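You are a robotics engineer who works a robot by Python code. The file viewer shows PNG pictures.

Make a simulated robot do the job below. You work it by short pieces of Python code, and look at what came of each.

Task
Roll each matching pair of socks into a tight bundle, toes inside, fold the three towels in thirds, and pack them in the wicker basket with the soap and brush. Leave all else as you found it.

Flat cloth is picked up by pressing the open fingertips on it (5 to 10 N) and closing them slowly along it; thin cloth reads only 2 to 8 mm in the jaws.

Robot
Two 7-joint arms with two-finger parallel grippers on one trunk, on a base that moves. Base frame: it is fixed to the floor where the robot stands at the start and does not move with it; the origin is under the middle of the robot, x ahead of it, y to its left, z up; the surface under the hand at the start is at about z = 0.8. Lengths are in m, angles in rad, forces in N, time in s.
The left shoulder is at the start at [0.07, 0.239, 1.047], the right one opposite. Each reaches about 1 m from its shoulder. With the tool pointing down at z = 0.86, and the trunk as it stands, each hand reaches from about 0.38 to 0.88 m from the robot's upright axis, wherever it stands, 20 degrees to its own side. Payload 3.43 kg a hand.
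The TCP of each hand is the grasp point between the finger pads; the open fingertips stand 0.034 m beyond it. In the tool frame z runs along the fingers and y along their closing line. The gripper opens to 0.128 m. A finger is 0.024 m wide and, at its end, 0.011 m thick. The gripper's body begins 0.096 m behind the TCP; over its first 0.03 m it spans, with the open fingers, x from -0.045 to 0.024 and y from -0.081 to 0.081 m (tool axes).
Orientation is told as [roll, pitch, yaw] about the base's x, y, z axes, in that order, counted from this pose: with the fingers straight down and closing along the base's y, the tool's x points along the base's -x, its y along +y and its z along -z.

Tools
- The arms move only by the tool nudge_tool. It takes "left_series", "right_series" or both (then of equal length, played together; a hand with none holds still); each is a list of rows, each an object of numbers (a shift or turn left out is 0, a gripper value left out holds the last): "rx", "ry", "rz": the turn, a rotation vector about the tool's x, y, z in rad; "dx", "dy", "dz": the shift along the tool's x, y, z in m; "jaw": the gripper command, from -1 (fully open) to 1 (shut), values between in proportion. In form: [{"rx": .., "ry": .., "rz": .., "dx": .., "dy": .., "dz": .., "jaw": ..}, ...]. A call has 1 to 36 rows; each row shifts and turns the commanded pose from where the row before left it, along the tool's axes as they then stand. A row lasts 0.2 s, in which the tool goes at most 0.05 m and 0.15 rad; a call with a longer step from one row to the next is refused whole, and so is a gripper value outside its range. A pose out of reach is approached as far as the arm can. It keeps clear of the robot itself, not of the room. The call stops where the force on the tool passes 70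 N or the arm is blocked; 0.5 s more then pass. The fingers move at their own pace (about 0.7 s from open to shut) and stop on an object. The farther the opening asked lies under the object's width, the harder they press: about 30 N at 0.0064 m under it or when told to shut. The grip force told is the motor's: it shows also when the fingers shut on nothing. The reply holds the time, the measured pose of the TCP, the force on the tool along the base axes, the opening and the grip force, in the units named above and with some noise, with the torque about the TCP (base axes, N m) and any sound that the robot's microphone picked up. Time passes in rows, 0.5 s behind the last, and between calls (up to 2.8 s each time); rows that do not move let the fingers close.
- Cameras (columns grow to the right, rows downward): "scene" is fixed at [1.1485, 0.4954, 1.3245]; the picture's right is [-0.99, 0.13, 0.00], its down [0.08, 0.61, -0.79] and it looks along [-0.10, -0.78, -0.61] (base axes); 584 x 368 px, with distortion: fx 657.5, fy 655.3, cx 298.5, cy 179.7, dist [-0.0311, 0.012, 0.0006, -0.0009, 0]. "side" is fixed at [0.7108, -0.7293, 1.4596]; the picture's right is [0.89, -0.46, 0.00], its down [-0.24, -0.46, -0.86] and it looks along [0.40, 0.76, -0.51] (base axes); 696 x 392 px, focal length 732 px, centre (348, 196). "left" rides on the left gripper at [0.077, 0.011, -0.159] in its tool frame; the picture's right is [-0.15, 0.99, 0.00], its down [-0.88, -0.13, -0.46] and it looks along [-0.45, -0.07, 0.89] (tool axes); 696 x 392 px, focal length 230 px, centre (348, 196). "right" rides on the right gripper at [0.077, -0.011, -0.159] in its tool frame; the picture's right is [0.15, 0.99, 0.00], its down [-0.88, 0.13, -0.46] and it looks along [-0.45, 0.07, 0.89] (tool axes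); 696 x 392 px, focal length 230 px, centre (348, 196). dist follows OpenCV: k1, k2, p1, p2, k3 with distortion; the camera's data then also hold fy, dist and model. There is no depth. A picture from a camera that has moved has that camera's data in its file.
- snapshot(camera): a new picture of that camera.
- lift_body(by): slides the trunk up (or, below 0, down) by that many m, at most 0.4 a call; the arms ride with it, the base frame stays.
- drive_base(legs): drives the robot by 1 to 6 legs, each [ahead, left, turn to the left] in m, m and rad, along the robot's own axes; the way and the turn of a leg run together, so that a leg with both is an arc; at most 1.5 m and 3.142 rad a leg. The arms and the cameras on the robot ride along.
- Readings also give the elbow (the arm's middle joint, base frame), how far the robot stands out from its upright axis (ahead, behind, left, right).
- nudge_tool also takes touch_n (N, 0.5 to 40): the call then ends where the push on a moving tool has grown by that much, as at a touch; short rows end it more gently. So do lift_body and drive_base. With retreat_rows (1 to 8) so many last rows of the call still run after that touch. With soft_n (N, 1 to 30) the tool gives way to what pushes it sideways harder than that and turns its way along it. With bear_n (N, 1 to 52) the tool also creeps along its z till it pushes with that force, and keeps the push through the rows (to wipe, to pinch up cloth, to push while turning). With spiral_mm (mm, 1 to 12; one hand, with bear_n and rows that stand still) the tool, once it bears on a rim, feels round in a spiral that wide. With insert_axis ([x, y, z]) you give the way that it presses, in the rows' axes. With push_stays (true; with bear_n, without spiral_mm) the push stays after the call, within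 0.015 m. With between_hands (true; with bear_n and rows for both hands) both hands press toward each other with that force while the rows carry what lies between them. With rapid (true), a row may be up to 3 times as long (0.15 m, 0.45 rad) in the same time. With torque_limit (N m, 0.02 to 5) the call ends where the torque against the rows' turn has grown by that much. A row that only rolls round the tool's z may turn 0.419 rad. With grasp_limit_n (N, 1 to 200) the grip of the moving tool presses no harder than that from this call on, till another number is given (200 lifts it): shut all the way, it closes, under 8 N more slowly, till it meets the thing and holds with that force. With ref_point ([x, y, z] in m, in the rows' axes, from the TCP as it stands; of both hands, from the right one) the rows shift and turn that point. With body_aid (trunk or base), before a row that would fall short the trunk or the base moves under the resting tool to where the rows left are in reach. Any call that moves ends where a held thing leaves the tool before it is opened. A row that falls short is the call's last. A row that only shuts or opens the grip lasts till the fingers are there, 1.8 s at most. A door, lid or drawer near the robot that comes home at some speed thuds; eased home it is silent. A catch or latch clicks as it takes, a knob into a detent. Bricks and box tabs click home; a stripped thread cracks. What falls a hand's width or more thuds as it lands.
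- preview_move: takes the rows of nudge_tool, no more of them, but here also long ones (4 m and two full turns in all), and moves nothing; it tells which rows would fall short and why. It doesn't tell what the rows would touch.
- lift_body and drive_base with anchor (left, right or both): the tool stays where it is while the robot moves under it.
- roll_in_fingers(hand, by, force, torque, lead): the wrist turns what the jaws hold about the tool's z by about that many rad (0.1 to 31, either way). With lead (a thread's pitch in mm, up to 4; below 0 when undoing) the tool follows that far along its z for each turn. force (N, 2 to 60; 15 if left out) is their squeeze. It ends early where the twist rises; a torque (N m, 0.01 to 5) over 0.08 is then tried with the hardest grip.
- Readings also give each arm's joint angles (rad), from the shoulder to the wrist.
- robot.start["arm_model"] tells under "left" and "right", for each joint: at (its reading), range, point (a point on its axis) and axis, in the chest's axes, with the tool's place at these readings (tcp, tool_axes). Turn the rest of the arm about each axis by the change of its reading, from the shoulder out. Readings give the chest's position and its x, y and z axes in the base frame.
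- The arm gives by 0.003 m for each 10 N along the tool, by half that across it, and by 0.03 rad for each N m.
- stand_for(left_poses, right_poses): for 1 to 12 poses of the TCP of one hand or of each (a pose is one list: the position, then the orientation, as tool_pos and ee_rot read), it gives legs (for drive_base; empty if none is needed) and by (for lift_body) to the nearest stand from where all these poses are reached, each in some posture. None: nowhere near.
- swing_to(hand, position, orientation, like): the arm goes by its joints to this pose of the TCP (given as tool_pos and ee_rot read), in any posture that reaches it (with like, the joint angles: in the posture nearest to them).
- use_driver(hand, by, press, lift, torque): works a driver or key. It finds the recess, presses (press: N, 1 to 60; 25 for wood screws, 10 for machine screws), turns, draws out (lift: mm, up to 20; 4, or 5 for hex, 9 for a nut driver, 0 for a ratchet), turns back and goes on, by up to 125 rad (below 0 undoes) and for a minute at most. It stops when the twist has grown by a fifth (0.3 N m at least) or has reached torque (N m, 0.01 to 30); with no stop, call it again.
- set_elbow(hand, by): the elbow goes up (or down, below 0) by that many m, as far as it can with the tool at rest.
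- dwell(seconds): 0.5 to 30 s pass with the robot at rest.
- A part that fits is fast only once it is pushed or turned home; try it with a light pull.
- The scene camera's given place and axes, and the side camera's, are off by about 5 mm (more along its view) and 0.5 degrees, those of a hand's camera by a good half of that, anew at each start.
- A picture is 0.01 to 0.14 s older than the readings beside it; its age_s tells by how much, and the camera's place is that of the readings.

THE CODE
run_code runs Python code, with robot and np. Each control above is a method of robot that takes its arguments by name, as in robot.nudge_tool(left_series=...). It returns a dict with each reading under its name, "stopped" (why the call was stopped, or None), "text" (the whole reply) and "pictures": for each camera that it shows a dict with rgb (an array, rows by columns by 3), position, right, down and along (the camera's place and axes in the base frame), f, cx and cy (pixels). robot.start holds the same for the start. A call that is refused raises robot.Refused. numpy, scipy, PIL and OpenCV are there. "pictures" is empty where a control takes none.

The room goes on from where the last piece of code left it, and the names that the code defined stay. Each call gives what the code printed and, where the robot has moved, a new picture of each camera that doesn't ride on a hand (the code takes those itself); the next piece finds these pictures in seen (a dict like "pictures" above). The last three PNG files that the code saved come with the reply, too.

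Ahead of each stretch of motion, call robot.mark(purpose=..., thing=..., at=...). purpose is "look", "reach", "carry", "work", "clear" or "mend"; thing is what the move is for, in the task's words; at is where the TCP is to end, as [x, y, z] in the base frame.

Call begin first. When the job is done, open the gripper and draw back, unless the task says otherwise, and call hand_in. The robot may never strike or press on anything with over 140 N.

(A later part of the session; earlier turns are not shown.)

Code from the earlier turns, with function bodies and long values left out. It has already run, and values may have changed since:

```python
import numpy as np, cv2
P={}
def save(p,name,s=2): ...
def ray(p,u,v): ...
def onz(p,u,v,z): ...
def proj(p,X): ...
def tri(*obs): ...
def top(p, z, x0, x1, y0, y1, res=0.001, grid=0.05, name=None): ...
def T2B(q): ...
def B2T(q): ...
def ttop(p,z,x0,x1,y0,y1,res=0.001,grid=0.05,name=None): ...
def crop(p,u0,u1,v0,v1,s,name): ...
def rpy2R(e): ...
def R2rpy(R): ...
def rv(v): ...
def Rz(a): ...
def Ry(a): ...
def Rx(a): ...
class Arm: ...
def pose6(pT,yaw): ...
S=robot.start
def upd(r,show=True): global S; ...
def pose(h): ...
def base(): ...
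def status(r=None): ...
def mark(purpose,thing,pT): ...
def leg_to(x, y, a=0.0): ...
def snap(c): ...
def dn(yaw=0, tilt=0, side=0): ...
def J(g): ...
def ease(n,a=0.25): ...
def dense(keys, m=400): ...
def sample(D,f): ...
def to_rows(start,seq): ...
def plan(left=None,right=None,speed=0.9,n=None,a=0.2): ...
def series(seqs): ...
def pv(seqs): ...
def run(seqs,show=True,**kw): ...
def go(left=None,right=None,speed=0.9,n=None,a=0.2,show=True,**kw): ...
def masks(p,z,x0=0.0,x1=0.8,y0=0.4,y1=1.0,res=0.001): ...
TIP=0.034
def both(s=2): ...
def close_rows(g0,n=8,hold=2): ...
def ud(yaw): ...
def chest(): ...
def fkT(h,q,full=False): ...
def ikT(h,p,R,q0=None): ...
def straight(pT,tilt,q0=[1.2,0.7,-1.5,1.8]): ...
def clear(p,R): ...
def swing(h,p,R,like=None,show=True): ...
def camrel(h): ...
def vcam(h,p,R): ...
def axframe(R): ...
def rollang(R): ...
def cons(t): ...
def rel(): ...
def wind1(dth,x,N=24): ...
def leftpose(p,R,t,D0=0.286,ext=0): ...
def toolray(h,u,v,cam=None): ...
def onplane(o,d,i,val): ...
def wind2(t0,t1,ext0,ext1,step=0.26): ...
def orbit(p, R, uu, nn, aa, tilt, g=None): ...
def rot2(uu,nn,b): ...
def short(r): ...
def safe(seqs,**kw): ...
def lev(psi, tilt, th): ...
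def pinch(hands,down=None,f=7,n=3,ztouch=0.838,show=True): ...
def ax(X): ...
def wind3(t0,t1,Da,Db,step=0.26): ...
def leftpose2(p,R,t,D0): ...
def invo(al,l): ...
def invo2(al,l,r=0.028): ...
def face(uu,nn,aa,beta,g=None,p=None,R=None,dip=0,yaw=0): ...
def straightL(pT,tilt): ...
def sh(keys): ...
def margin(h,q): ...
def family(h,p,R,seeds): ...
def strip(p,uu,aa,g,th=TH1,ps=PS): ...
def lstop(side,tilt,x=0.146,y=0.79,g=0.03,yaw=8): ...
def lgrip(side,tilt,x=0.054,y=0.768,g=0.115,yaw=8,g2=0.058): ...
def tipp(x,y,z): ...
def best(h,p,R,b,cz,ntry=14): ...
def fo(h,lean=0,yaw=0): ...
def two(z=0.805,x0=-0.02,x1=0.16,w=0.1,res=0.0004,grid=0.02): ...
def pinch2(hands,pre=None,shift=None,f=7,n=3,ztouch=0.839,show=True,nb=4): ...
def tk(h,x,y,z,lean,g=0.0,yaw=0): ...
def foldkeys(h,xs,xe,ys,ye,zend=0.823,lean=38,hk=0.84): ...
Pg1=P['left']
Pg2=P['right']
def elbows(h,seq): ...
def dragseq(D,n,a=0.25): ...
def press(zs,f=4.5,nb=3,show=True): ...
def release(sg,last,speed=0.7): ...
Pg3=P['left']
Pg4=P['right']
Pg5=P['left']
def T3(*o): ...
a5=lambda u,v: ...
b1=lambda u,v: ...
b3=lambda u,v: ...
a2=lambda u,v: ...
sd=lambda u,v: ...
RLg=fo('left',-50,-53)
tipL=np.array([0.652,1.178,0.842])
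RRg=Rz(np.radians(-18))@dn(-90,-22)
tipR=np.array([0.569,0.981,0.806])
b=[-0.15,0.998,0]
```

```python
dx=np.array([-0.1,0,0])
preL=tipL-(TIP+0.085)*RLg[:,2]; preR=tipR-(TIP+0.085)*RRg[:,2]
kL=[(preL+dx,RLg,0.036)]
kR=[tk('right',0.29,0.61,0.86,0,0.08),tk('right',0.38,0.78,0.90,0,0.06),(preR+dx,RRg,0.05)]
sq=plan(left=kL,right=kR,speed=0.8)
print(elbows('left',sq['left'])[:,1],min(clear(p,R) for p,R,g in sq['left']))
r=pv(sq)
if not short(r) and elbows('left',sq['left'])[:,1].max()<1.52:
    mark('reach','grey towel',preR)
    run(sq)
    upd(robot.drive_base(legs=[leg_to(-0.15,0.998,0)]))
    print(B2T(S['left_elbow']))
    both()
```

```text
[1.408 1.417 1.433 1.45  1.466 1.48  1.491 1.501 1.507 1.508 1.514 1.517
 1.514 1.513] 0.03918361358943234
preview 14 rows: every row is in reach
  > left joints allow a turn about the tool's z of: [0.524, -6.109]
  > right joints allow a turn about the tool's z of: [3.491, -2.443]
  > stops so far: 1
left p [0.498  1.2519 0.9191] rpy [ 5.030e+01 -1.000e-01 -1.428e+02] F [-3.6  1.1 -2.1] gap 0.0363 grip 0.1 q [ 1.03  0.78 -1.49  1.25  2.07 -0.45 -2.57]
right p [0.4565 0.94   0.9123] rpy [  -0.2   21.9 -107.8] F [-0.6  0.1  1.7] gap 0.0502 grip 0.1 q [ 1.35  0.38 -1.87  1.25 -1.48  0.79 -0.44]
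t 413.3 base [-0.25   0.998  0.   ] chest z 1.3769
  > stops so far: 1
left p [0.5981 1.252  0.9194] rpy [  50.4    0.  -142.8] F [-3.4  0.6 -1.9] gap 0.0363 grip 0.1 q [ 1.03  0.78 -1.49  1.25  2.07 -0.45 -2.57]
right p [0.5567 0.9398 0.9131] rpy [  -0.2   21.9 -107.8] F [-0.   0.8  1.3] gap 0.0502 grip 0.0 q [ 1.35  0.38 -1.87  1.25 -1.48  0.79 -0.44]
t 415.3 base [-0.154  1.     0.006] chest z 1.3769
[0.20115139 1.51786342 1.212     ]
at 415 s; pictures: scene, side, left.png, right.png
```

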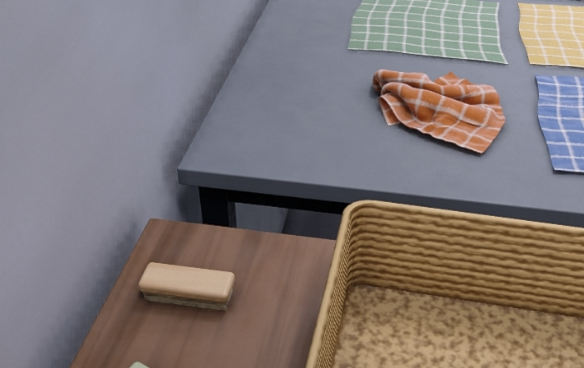

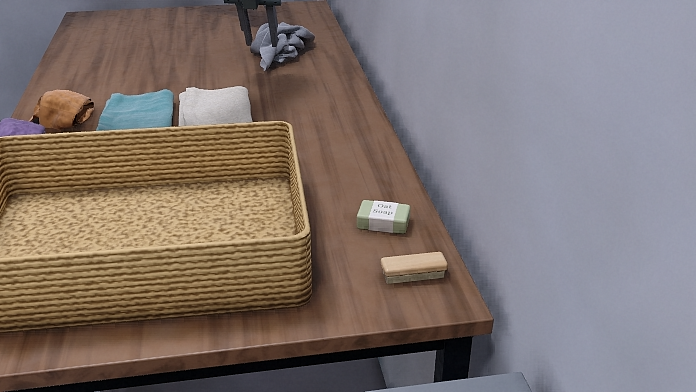

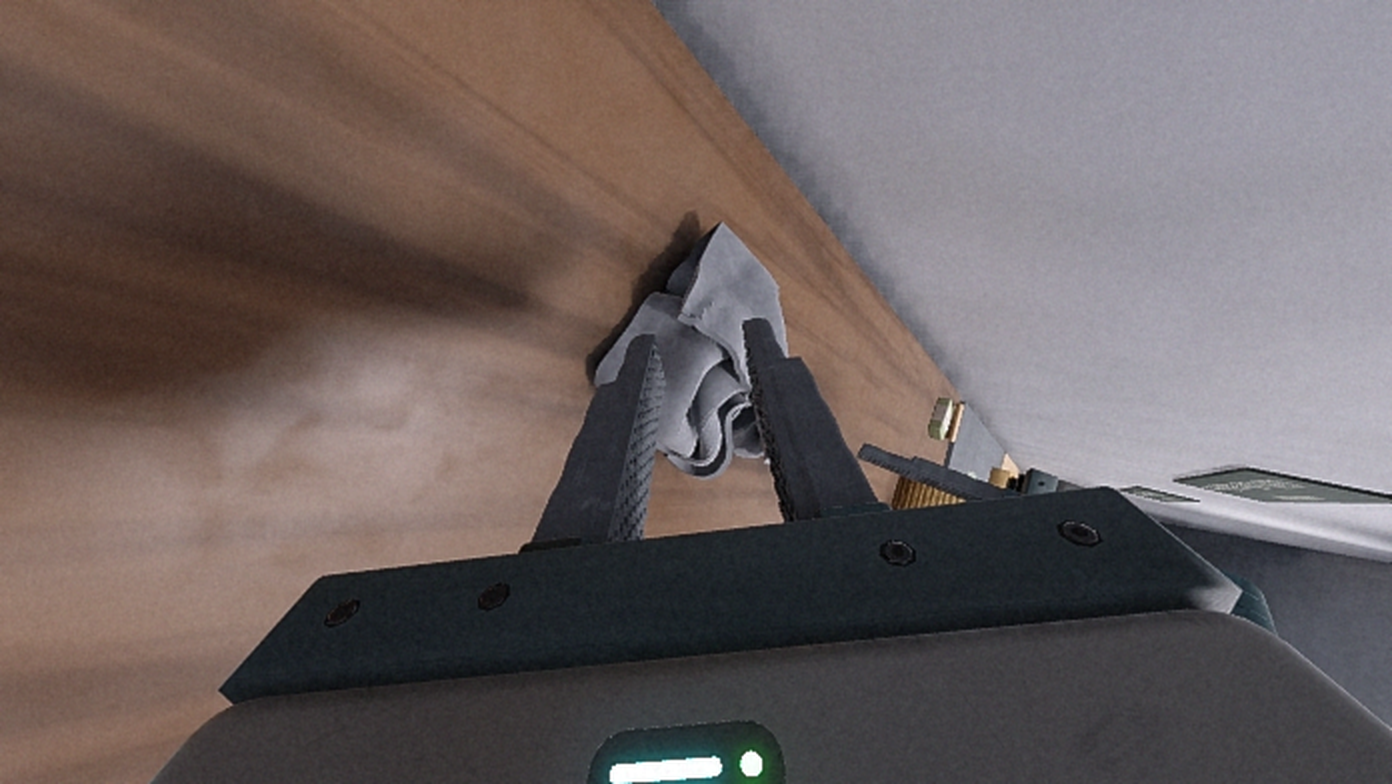

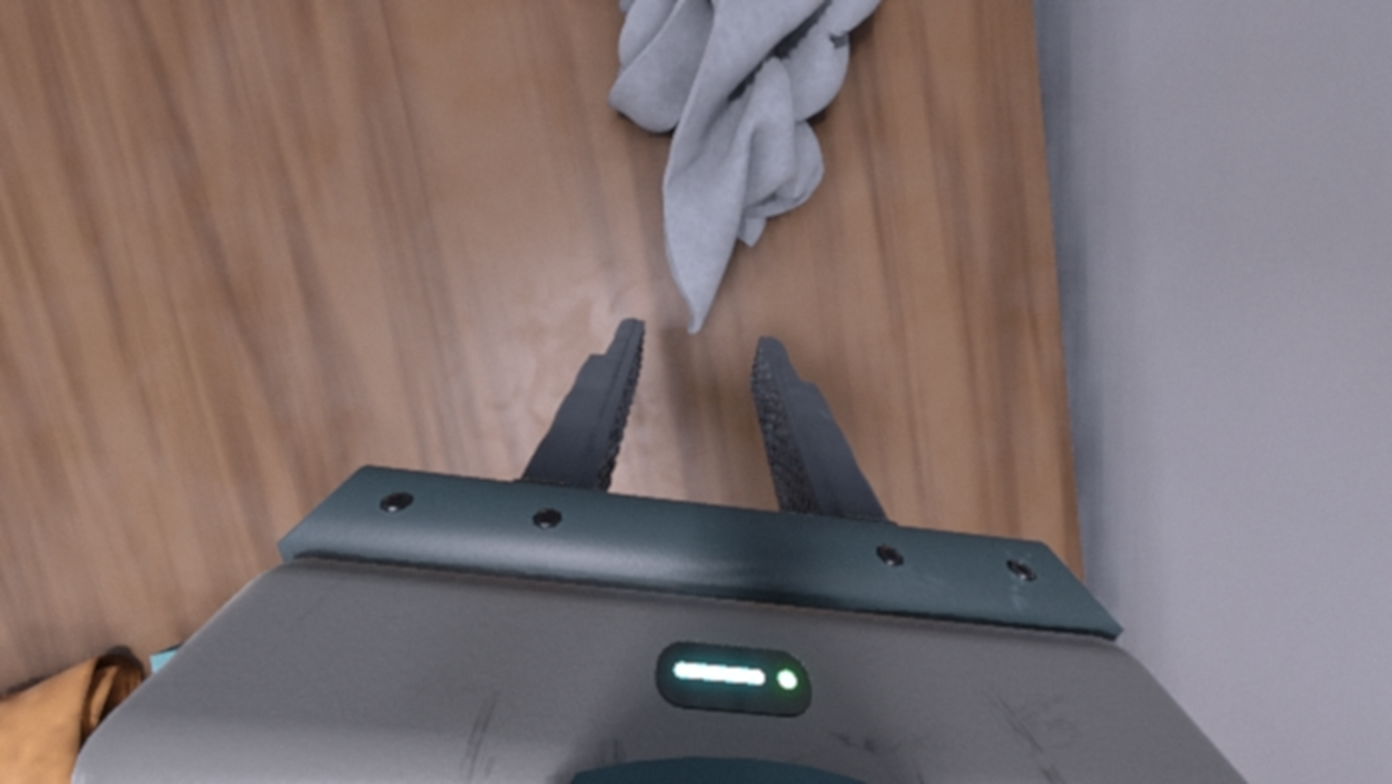

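```python
crop(P['left'],285,405,100,245,8,'a.png')
crop(P['right'],290,450,0,180,6,'b.png')
print('C1',T3((P['left'],339.5,159.5),a5(535,148),b1(925,200)))
print('far',T3((P['left'],360.5,111.5),a5(750,245),b1(1285,315)))
print('T',T3((P['right'],347.5,166),a2(75,860)),B2T(onz(P['right'],347.5,166,0.806)))
print('T cone',[B2T(onz(P['right'],u/2,v/2,0.815)).round(3) for u,v in[(682,292),(715,292),(670,260),(728,260)]])
print(proj(P['left'],T2B(tipL)),proj(P['left'],T2B(np.array([0.636,1.193,0.85]))))
```

```text
C1 (array([0.637, 1.193, 0.848]), [1.2, 0.6, 1.4])
far (array([0.711, 1.164, 0.835]), [1.0, 0.3, 2.0])
T (array([0.566, 0.963, 0.8  ]), [0.2, 0.2]) [0.56557039 0.96260404 0.806     ]
T cone [array([0.562, 0.987, 0.815]), array([0.581, 0.983, 0.815]), array([0.558, 1.006, 0.815]), array([0.591, 1.   , 0.815])]
[347.71110518 150.867689  ] [341.66422013 160.15185008]
at 415 s; pictures: a.png, b.png
```

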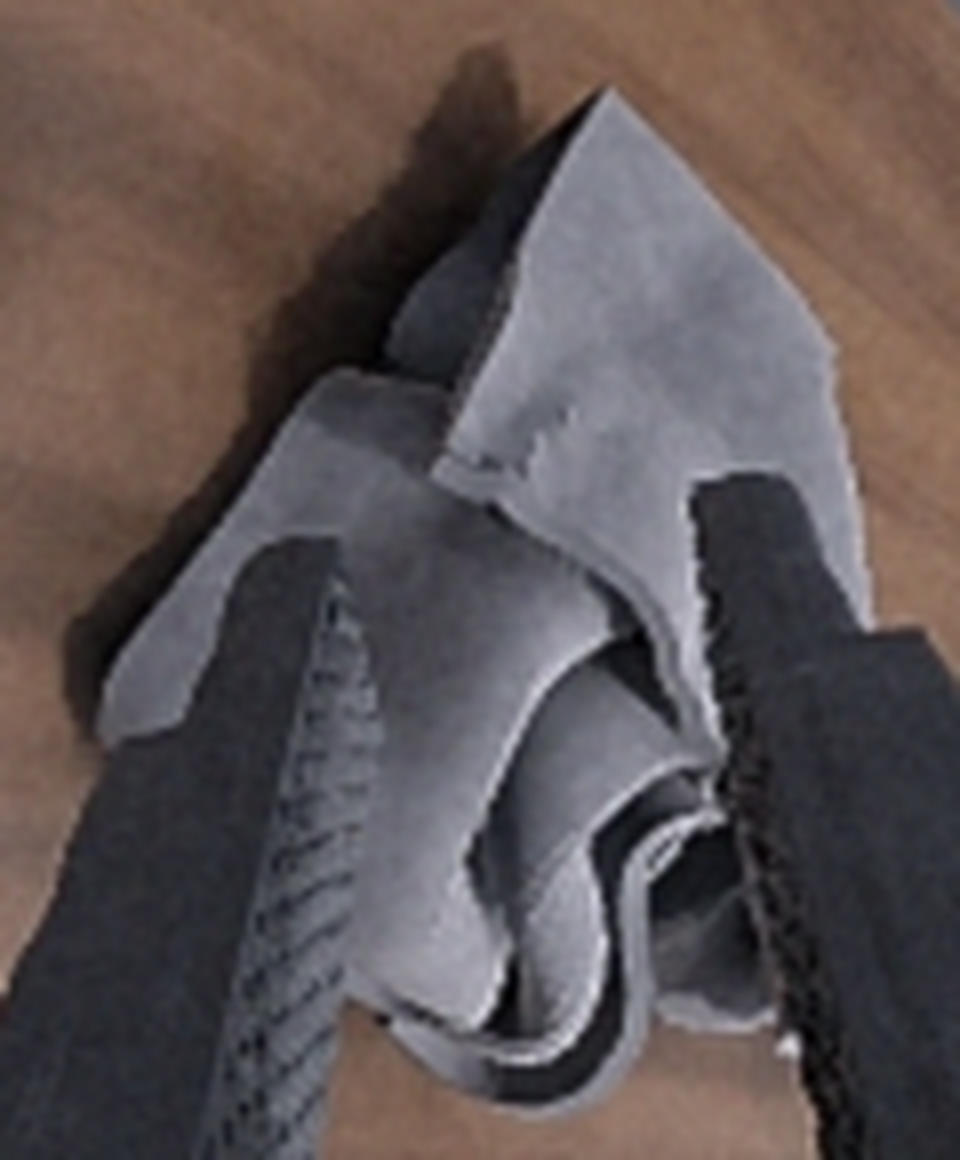

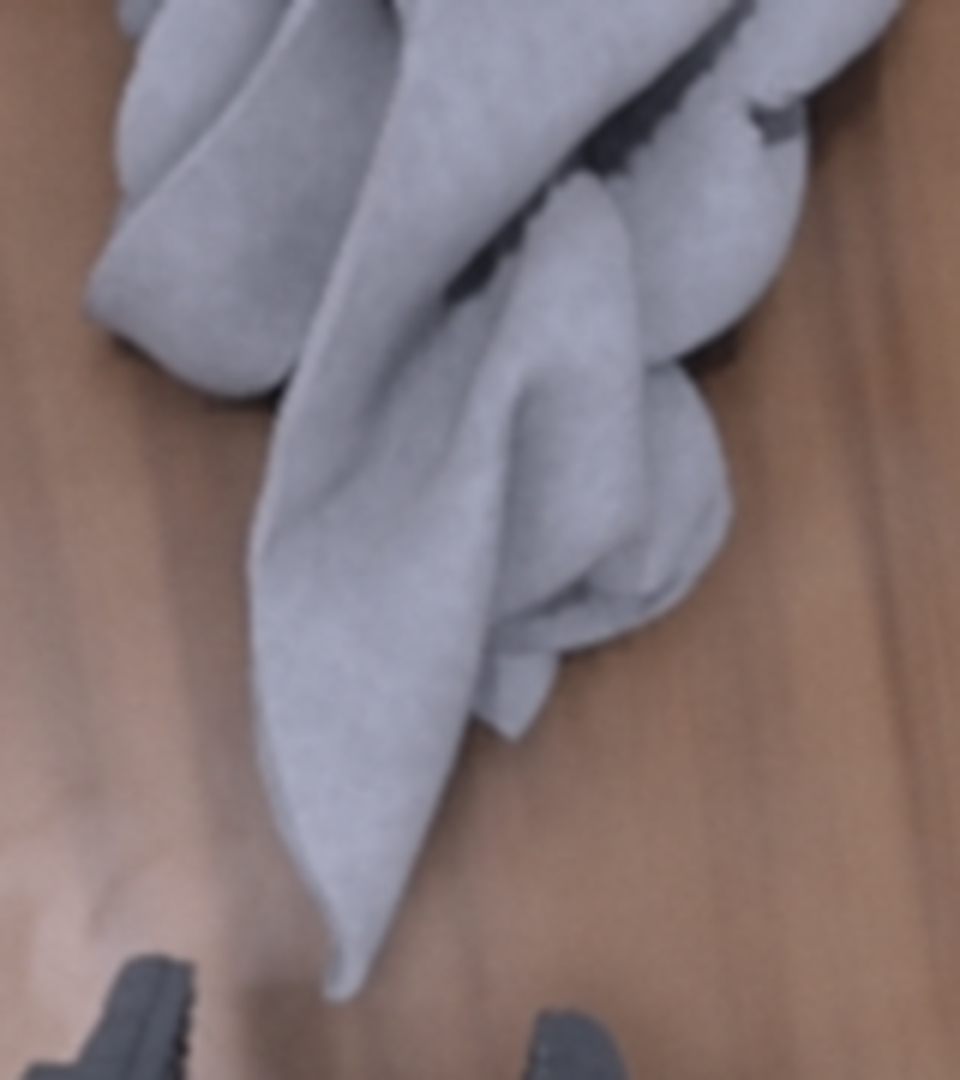

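```python
tipL2=tipL+0.005*RLg[:,0]+0.004*RLg[:,1]
RRg=Rz(np.radians(-14))@dn(-90,-13); tipR=np.array([0.571,0.981,0.8045])
mark('reach','grey towel',tipL2-TIP*RLg[:,2])
safe(plan(left=[(tipL2-(TIP+0.04)*RLg[:,2],RLg,0.044),(tipL2-TIP*RLg[:,2],RLg,0.044)],right=[(tipR-(TIP+0.035)*RRg[:,2],RRg,0.044),(tipR-TIP*RRg[:,2],RRg,0.044)],speed=0.45))
both()
crop(P['left'],285,415,90,245,7,'a.png')
crop(P['right'],290,420,70,230,7,'b.png')
```

```text
preview 6 rows: every row is in reach
  > left joints allow a turn about the tool's z of: [0.349, -6.109]
  > right joints allow a turn about the tool's z of: [3.665, -2.269]
  > stops so far: 1
left p [0.6421 1.1999 0.8662] rpy [  50.    -0.2 -143.1] F [-4.1  0.9 -1.7] gap 0.044 grip 0.1 q [ 0.97  0.55 -1.38  0.93  2.09 -0.52 -2.72]
right p [0.5696 0.9737 0.8371] rpy [   0.2   13.1 -103.9] F [0.1 0.3 0.9] gap 0.0442 grip 0.1 q [ 1.24  0.14 -1.89  0.88 -1.46  0.88 -0.61]
t 417.3 base [-0.154  1.     0.006] chest z 1.3769
at 417 s; pictures: scene, side, right.png, a.png, b.png
```

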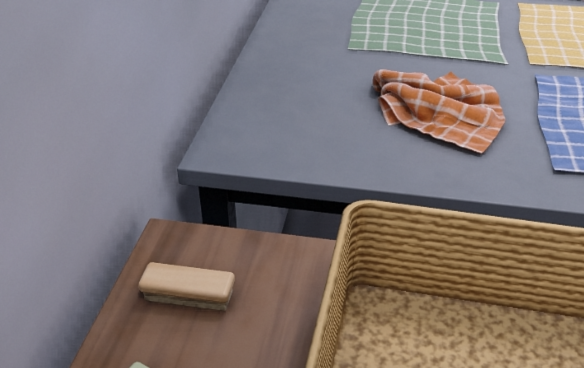

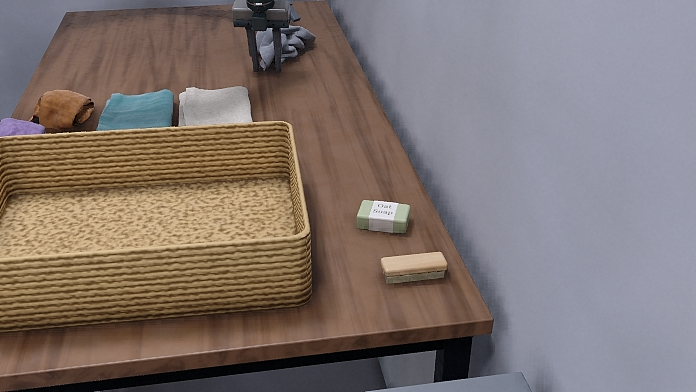

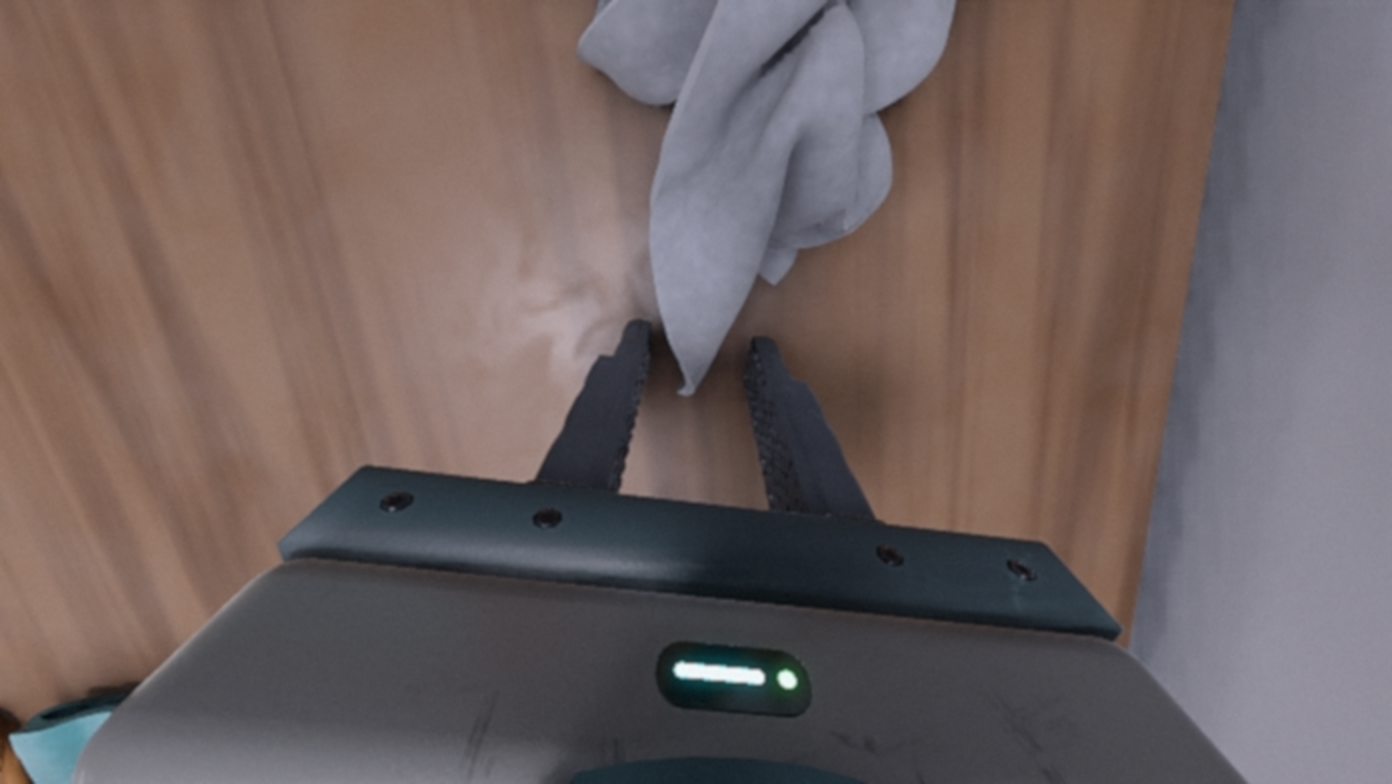

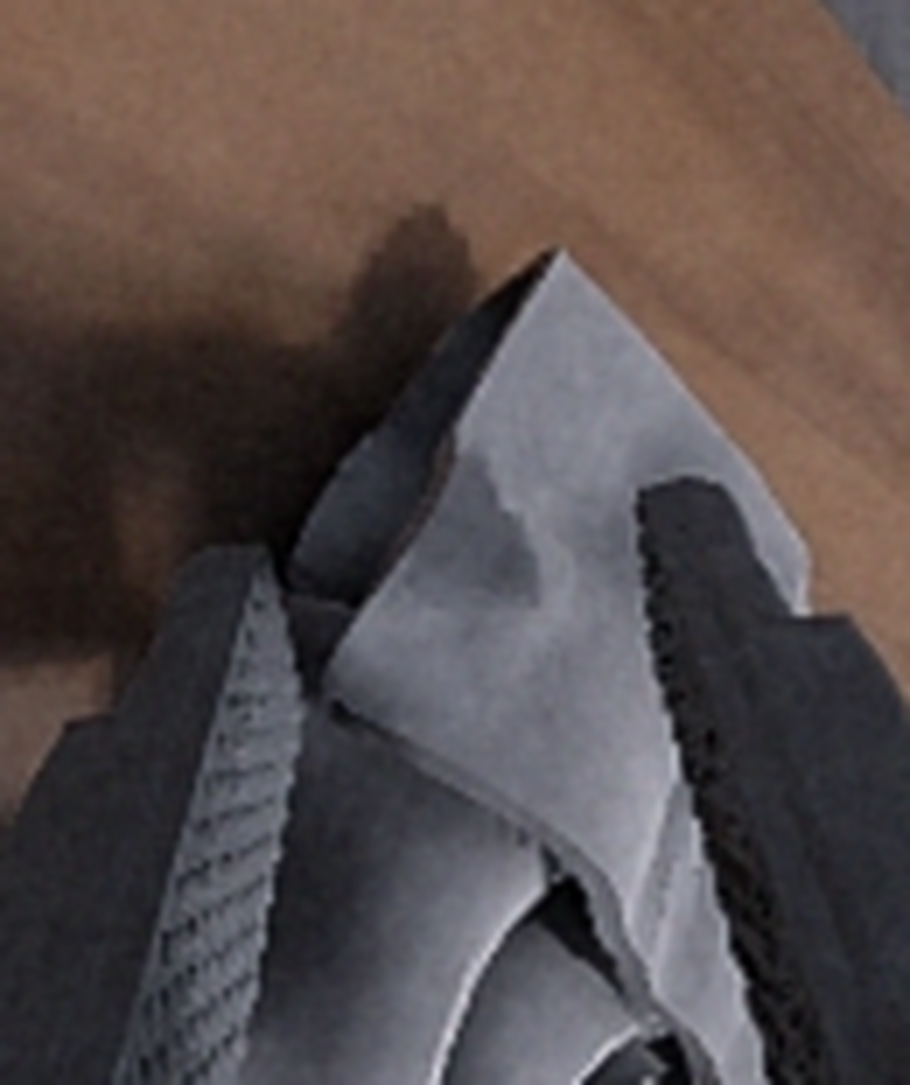

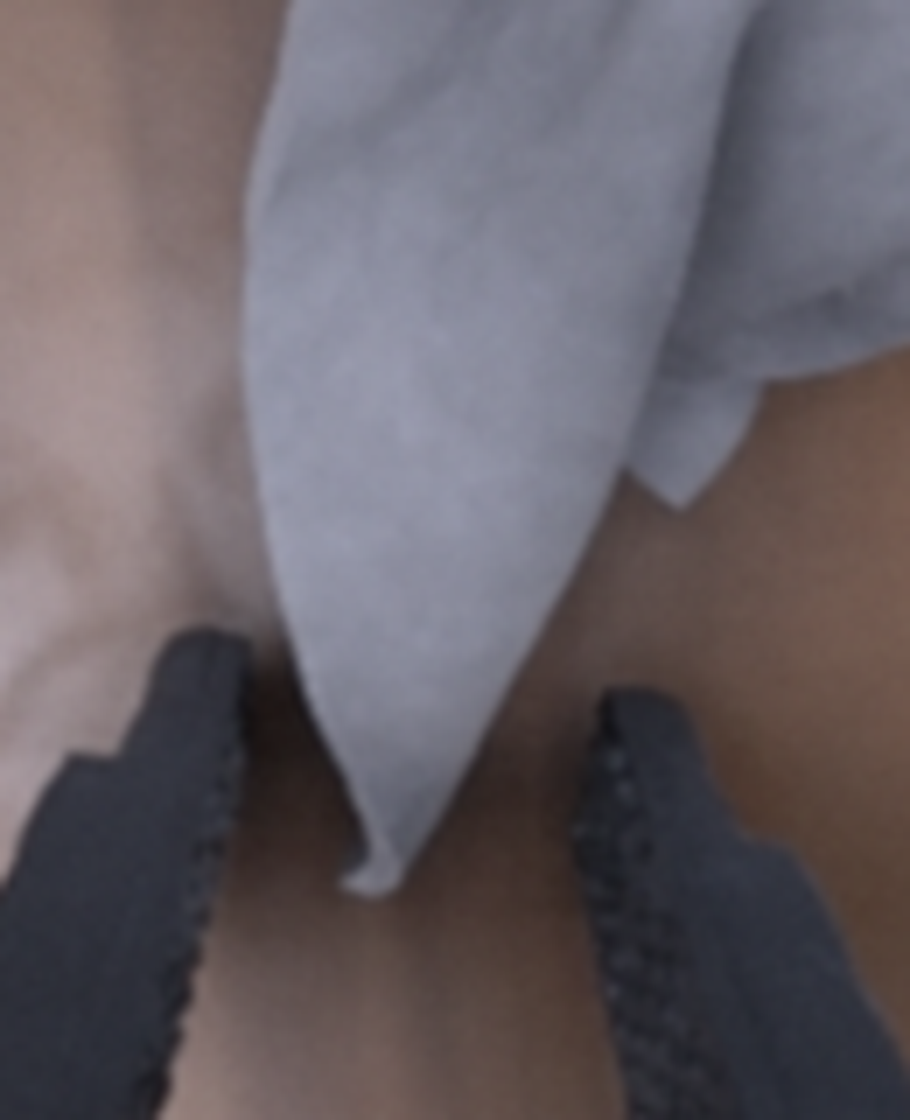

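```python
pl,RL=pose('left');pr,RR=pose('right')
mark('work','grey towel',[0.56,1.15,1.02])
run({'left':[(pl-0.006*RL[:,1],RL,0.028),(pl-0.012*RL[:,1],RL,0.012),(pl-0.013*RL[:,1],RL,0.0),(pl-0.013*RL[:,1],RL,0.0)],
     'right':[(pr+[0,0,-0.0005],RR,0.028),(pr+[0,0,-0.001],RR,0.012),(pr+[0,0,-0.001],RR,0.0),(pr+[0,0,-0.001],RR,0.0)]})
kL=[tk('left',0.635,1.178,0.89,-44,yaw=-42),tk('left',0.58,1.16,0.99,-30,yaw=-12)]
kR=[(np.array([0.572,0.965,0.90]),RR,0.0),tk('right',0.58,0.93,0.99,-22)]
sq=plan(left=kL,right=kR,speed=0.7)
print(elbows('left',sq['left'])[:,1].max(),[round(np.linalg.norm((a[0]+TIP*a[1][:,2])-(b[0]+TIP*b[1][:,2])),3) for a,b in zip(sq['left'],sq['right'])])
if min(S['left_finger_gap'],S['right_finger_gap'])>0.0012: safe(sq)
both()
```

```text
> left joints allow a turn about the tool's z of: [0.175, -6.109]
  > right joints allow a turn about the tool's z of: [3.665, -2.269]
  > stops so far: 1
left p [0.6375 1.2059 0.8567] rpy [  50.    -0.3 -143.1] F [-3.1  0.3 -1.6] gap 0.0046 grip 8.3 q [ 0.94  0.55 -1.35  0.92  2.1  -0.54 -2.75]
right p [0.5702 0.9741 0.8362] rpy [   0.    13.  -103.9] F [-0.3  0.5  1.6] gap 0.0044 grip 6.3 q [ 1.24  0.14 -1.89  0.87 -1.46  0.89 -0.62]
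t 418.2 base [-0.154  1.     0.006] chest z 1.3769
1.483 [np.float64(0.22), np.float64(0.218), np.float64(0.216), np.float64(0.215), np.float64(0.216), np.float64(0.218), np.float64(0.221), np.float64(0.225), np.float64(0.229), np.float64(0.23)]
preview 10 rows: every row is in reach
  > left joints allow a turn about the tool's z of: [2.967, -4.887]
  > right joints allow a turn about the tool's z of: [3.84, -2.967]
  > stops so far: 1
left p [0.5622 1.1634 1.0192] rpy [  30.1    0.  -102.1] F [-1.5  0.7 -0.8] gap 0.0044 grip 7.5 q [ 1.4   0.64 -1.73  1.75  0.9  -1.06 -0.47]
right p [0.5669 0.9298 1.0216] rpy [ 21.8  -0.1 -90. ] F [-0.2  1.2  1.3] gap 0.0044 grip 5.7 q [ 1.66  0.3  -2.08  1.55 -1.9   0.99 -0.14]
t 421.1 base [-0.154  1.     0.006] chest z 1.3765
at 422 s; pictures: scene, side, left.png, right.png
```

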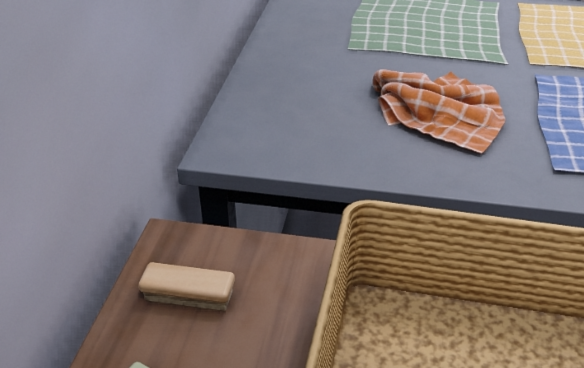

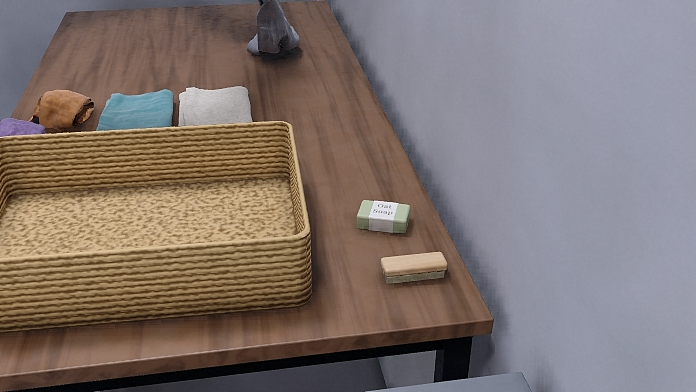

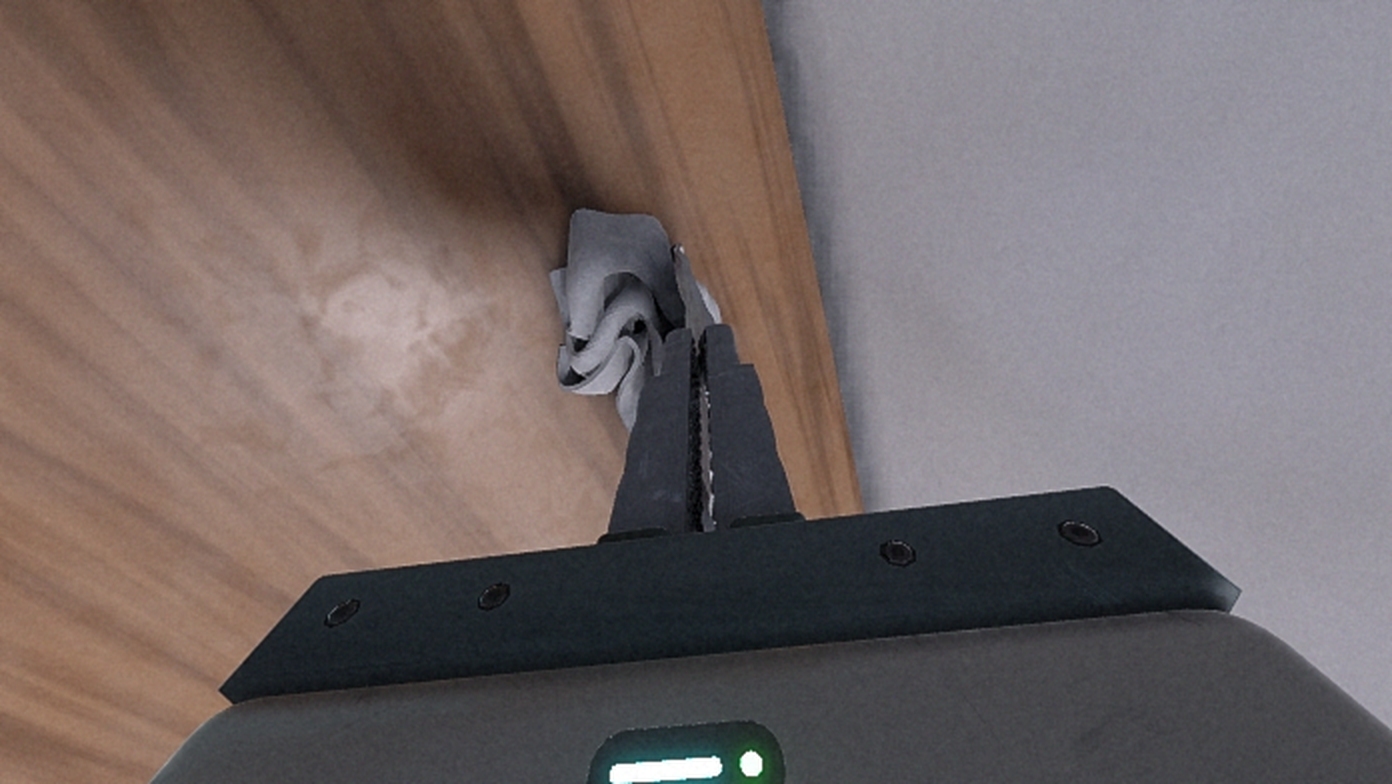

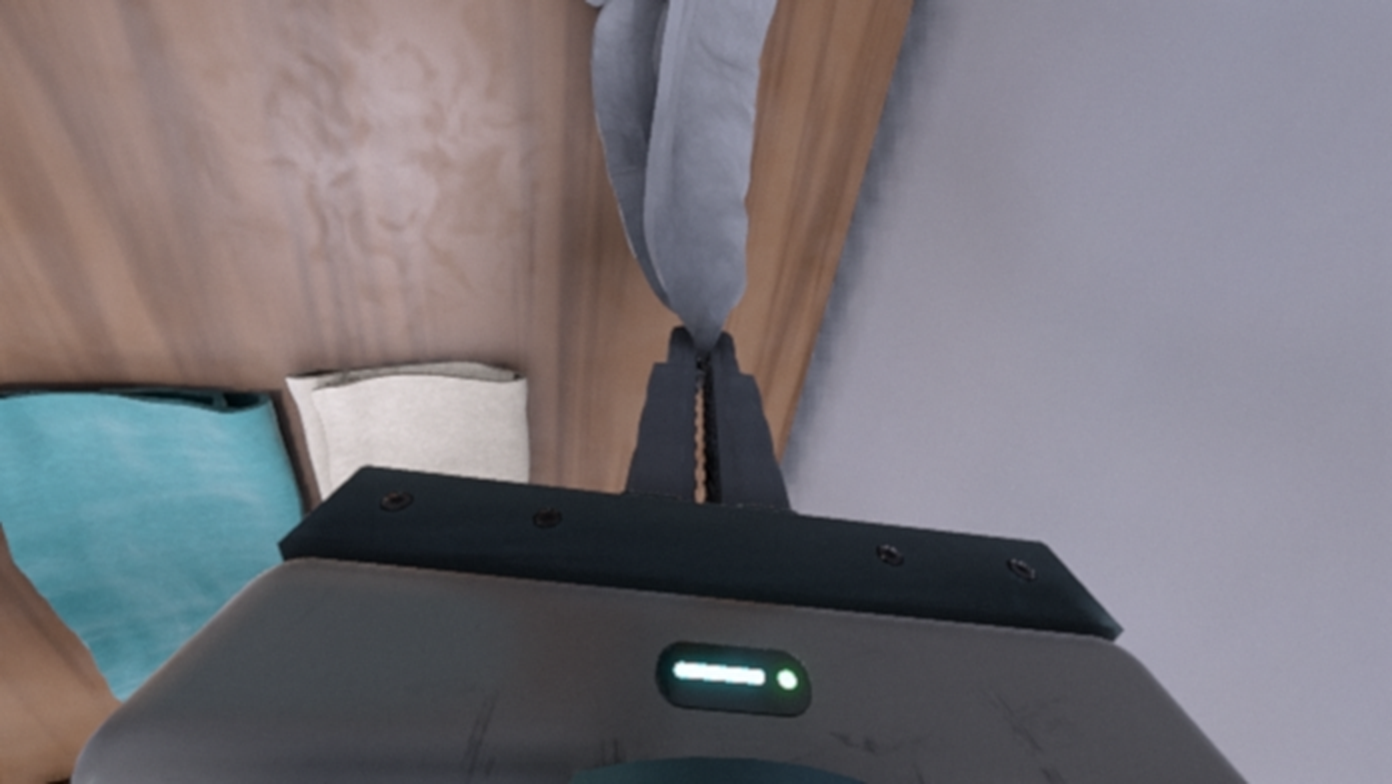

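```python
kL=[tk('left',0.60,1.150,1.15,-28,yaw=-3),tk('left',0.61,1.145,1.295,-28)]
kR=[tk('right',0.60,0.905,1.15,-25),tk('right',0.61,0.895,1.295,-28)]
sq=plan(left=kL,right=kR,speed=0.8)
print(elbows('left',sq['left'])[:,1].max())
mark('work','grey towel',kL[-1][0])
safe(sq);print(B2T(S['left_elbow']))
both()
```

```text
1.468
preview 10 rows: every row is in reach
  > left joints allow a turn about the tool's z of: [2.443, -3.665]
  > right joints allow a turn about the tool's z of: [3.316, -2.443]
  > stops so far: 1
left p [0.5941 1.1436 1.3248] rpy [ 28.    0.3 -89.9] F [-1.5 -0.3 -0.7] gap 0.0044 grip 7.9 q [ 1.83  0.51 -1.53  1.58  1.36 -1.5  -0.5 ]
right p [0.5922 0.8933 1.3252] rpy [ 28.2   0.2 -89.9] F [-0.1  2.4  0.6] gap 0.0044 grip 6.3 q [ 2.07  0.42 -1.92  1.57 -1.57  1.22 -0.42]
t 425.0 base [-0.154  1.     0.006] chest z 1.3777
[0.29490833 1.42126821 1.477     ]
at 427 s; pictures: scene, side, left.png, right.png
```

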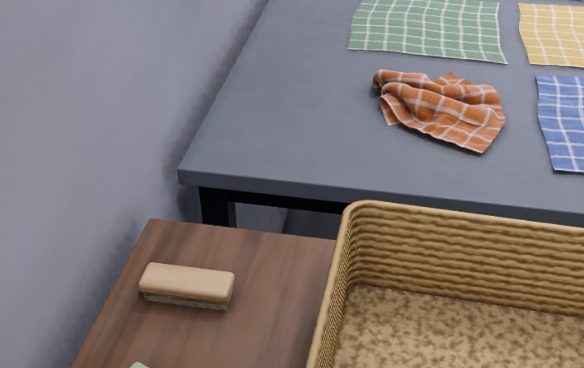

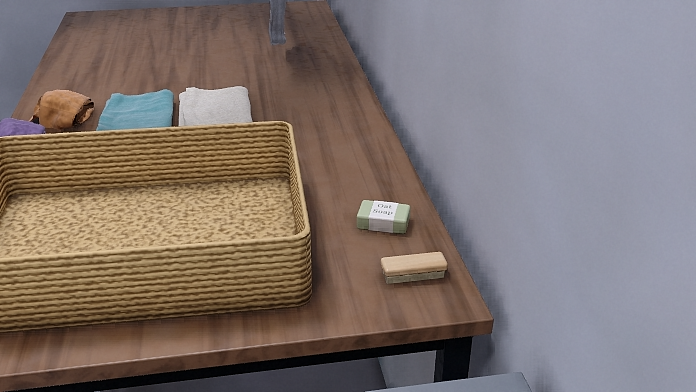

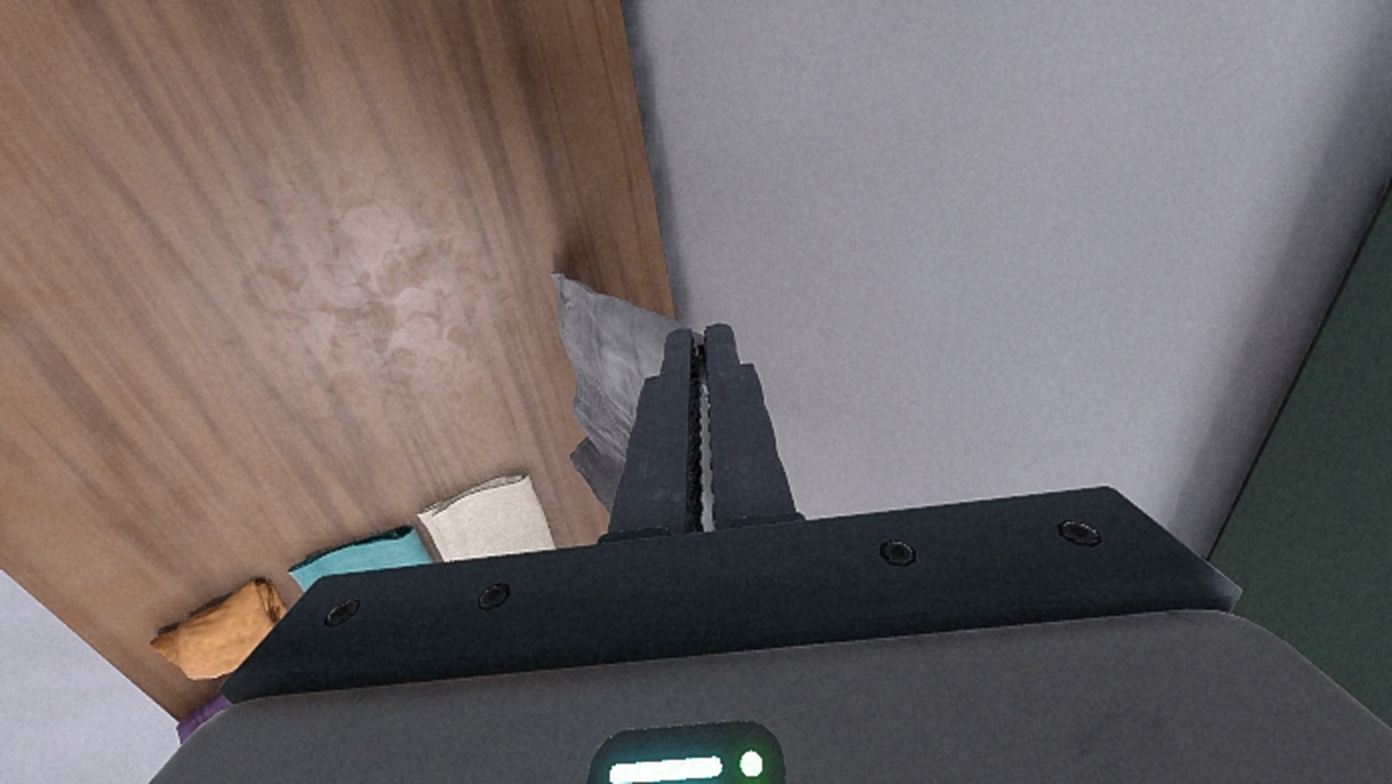

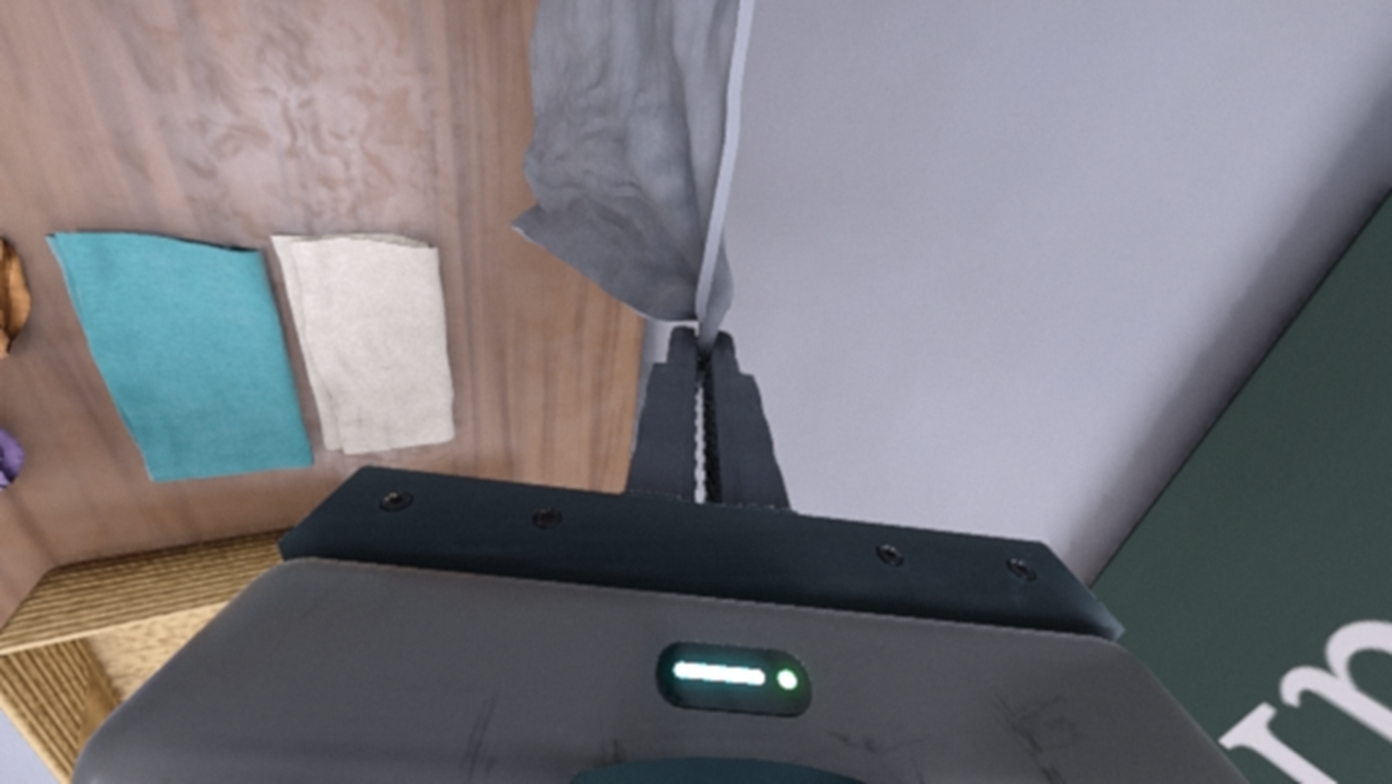

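```python
pts=[(0.645,1.28,-28),(0.59,1.238,-26),(0.51,1.18,-22),(0.40,1.07,-16),(0.295,0.965,-8),(0.205,0.885,0)]
kL=[tk('left',x,1.146,z,l) for x,z,l in pts];kR=[tk('right',x,0.896,z,l) for x,z,l in pts]
sq=plan(left=kL,right=kR,speed=0.75,a=0.15)
print(elbows('left',sq['left'])[:,1].max())
mark('work','grey towel',kL[-1][0])
safe(sq);print(B2T(S['left_elbow']))
two(z=0.805,x0=0.1,x1=0.72,w=0.25,res=0.0008,grid=0.05)
```

```text
1.48
preview 20 rows: every row is in reach
  > left joints allow a turn about the tool's z of: [3.665, -3.316]
  > right joints allow a turn about the tool's z of: [3.142, -3.665]
  > stops so far: 1
left p [0.2055 1.1456 0.9184] rpy [  0.2  -0.3 -90. ] F [ 0.4 -0.6  0.2] gap 0.0044 grip 7.2 q [ 1.17  0.65 -1.89  2.33  0.94 -1.41  0.22]
right p [0.2052 0.8974 0.9184] rpy [  0.    0.  -90.2] F [-0.1 -0.1  0.7] gap 0.0044 grip 6.3 q [ 1.45  0.4  -2.22  2.29 -2.16  1.16  0.49]
t 433.1 base [-0.154  1.     0.006] chest z 1.3773
[0.2451184  1.47389865 1.227     ]
at 433 s; pictures: scene, side, left.png, right.png, top.png
```

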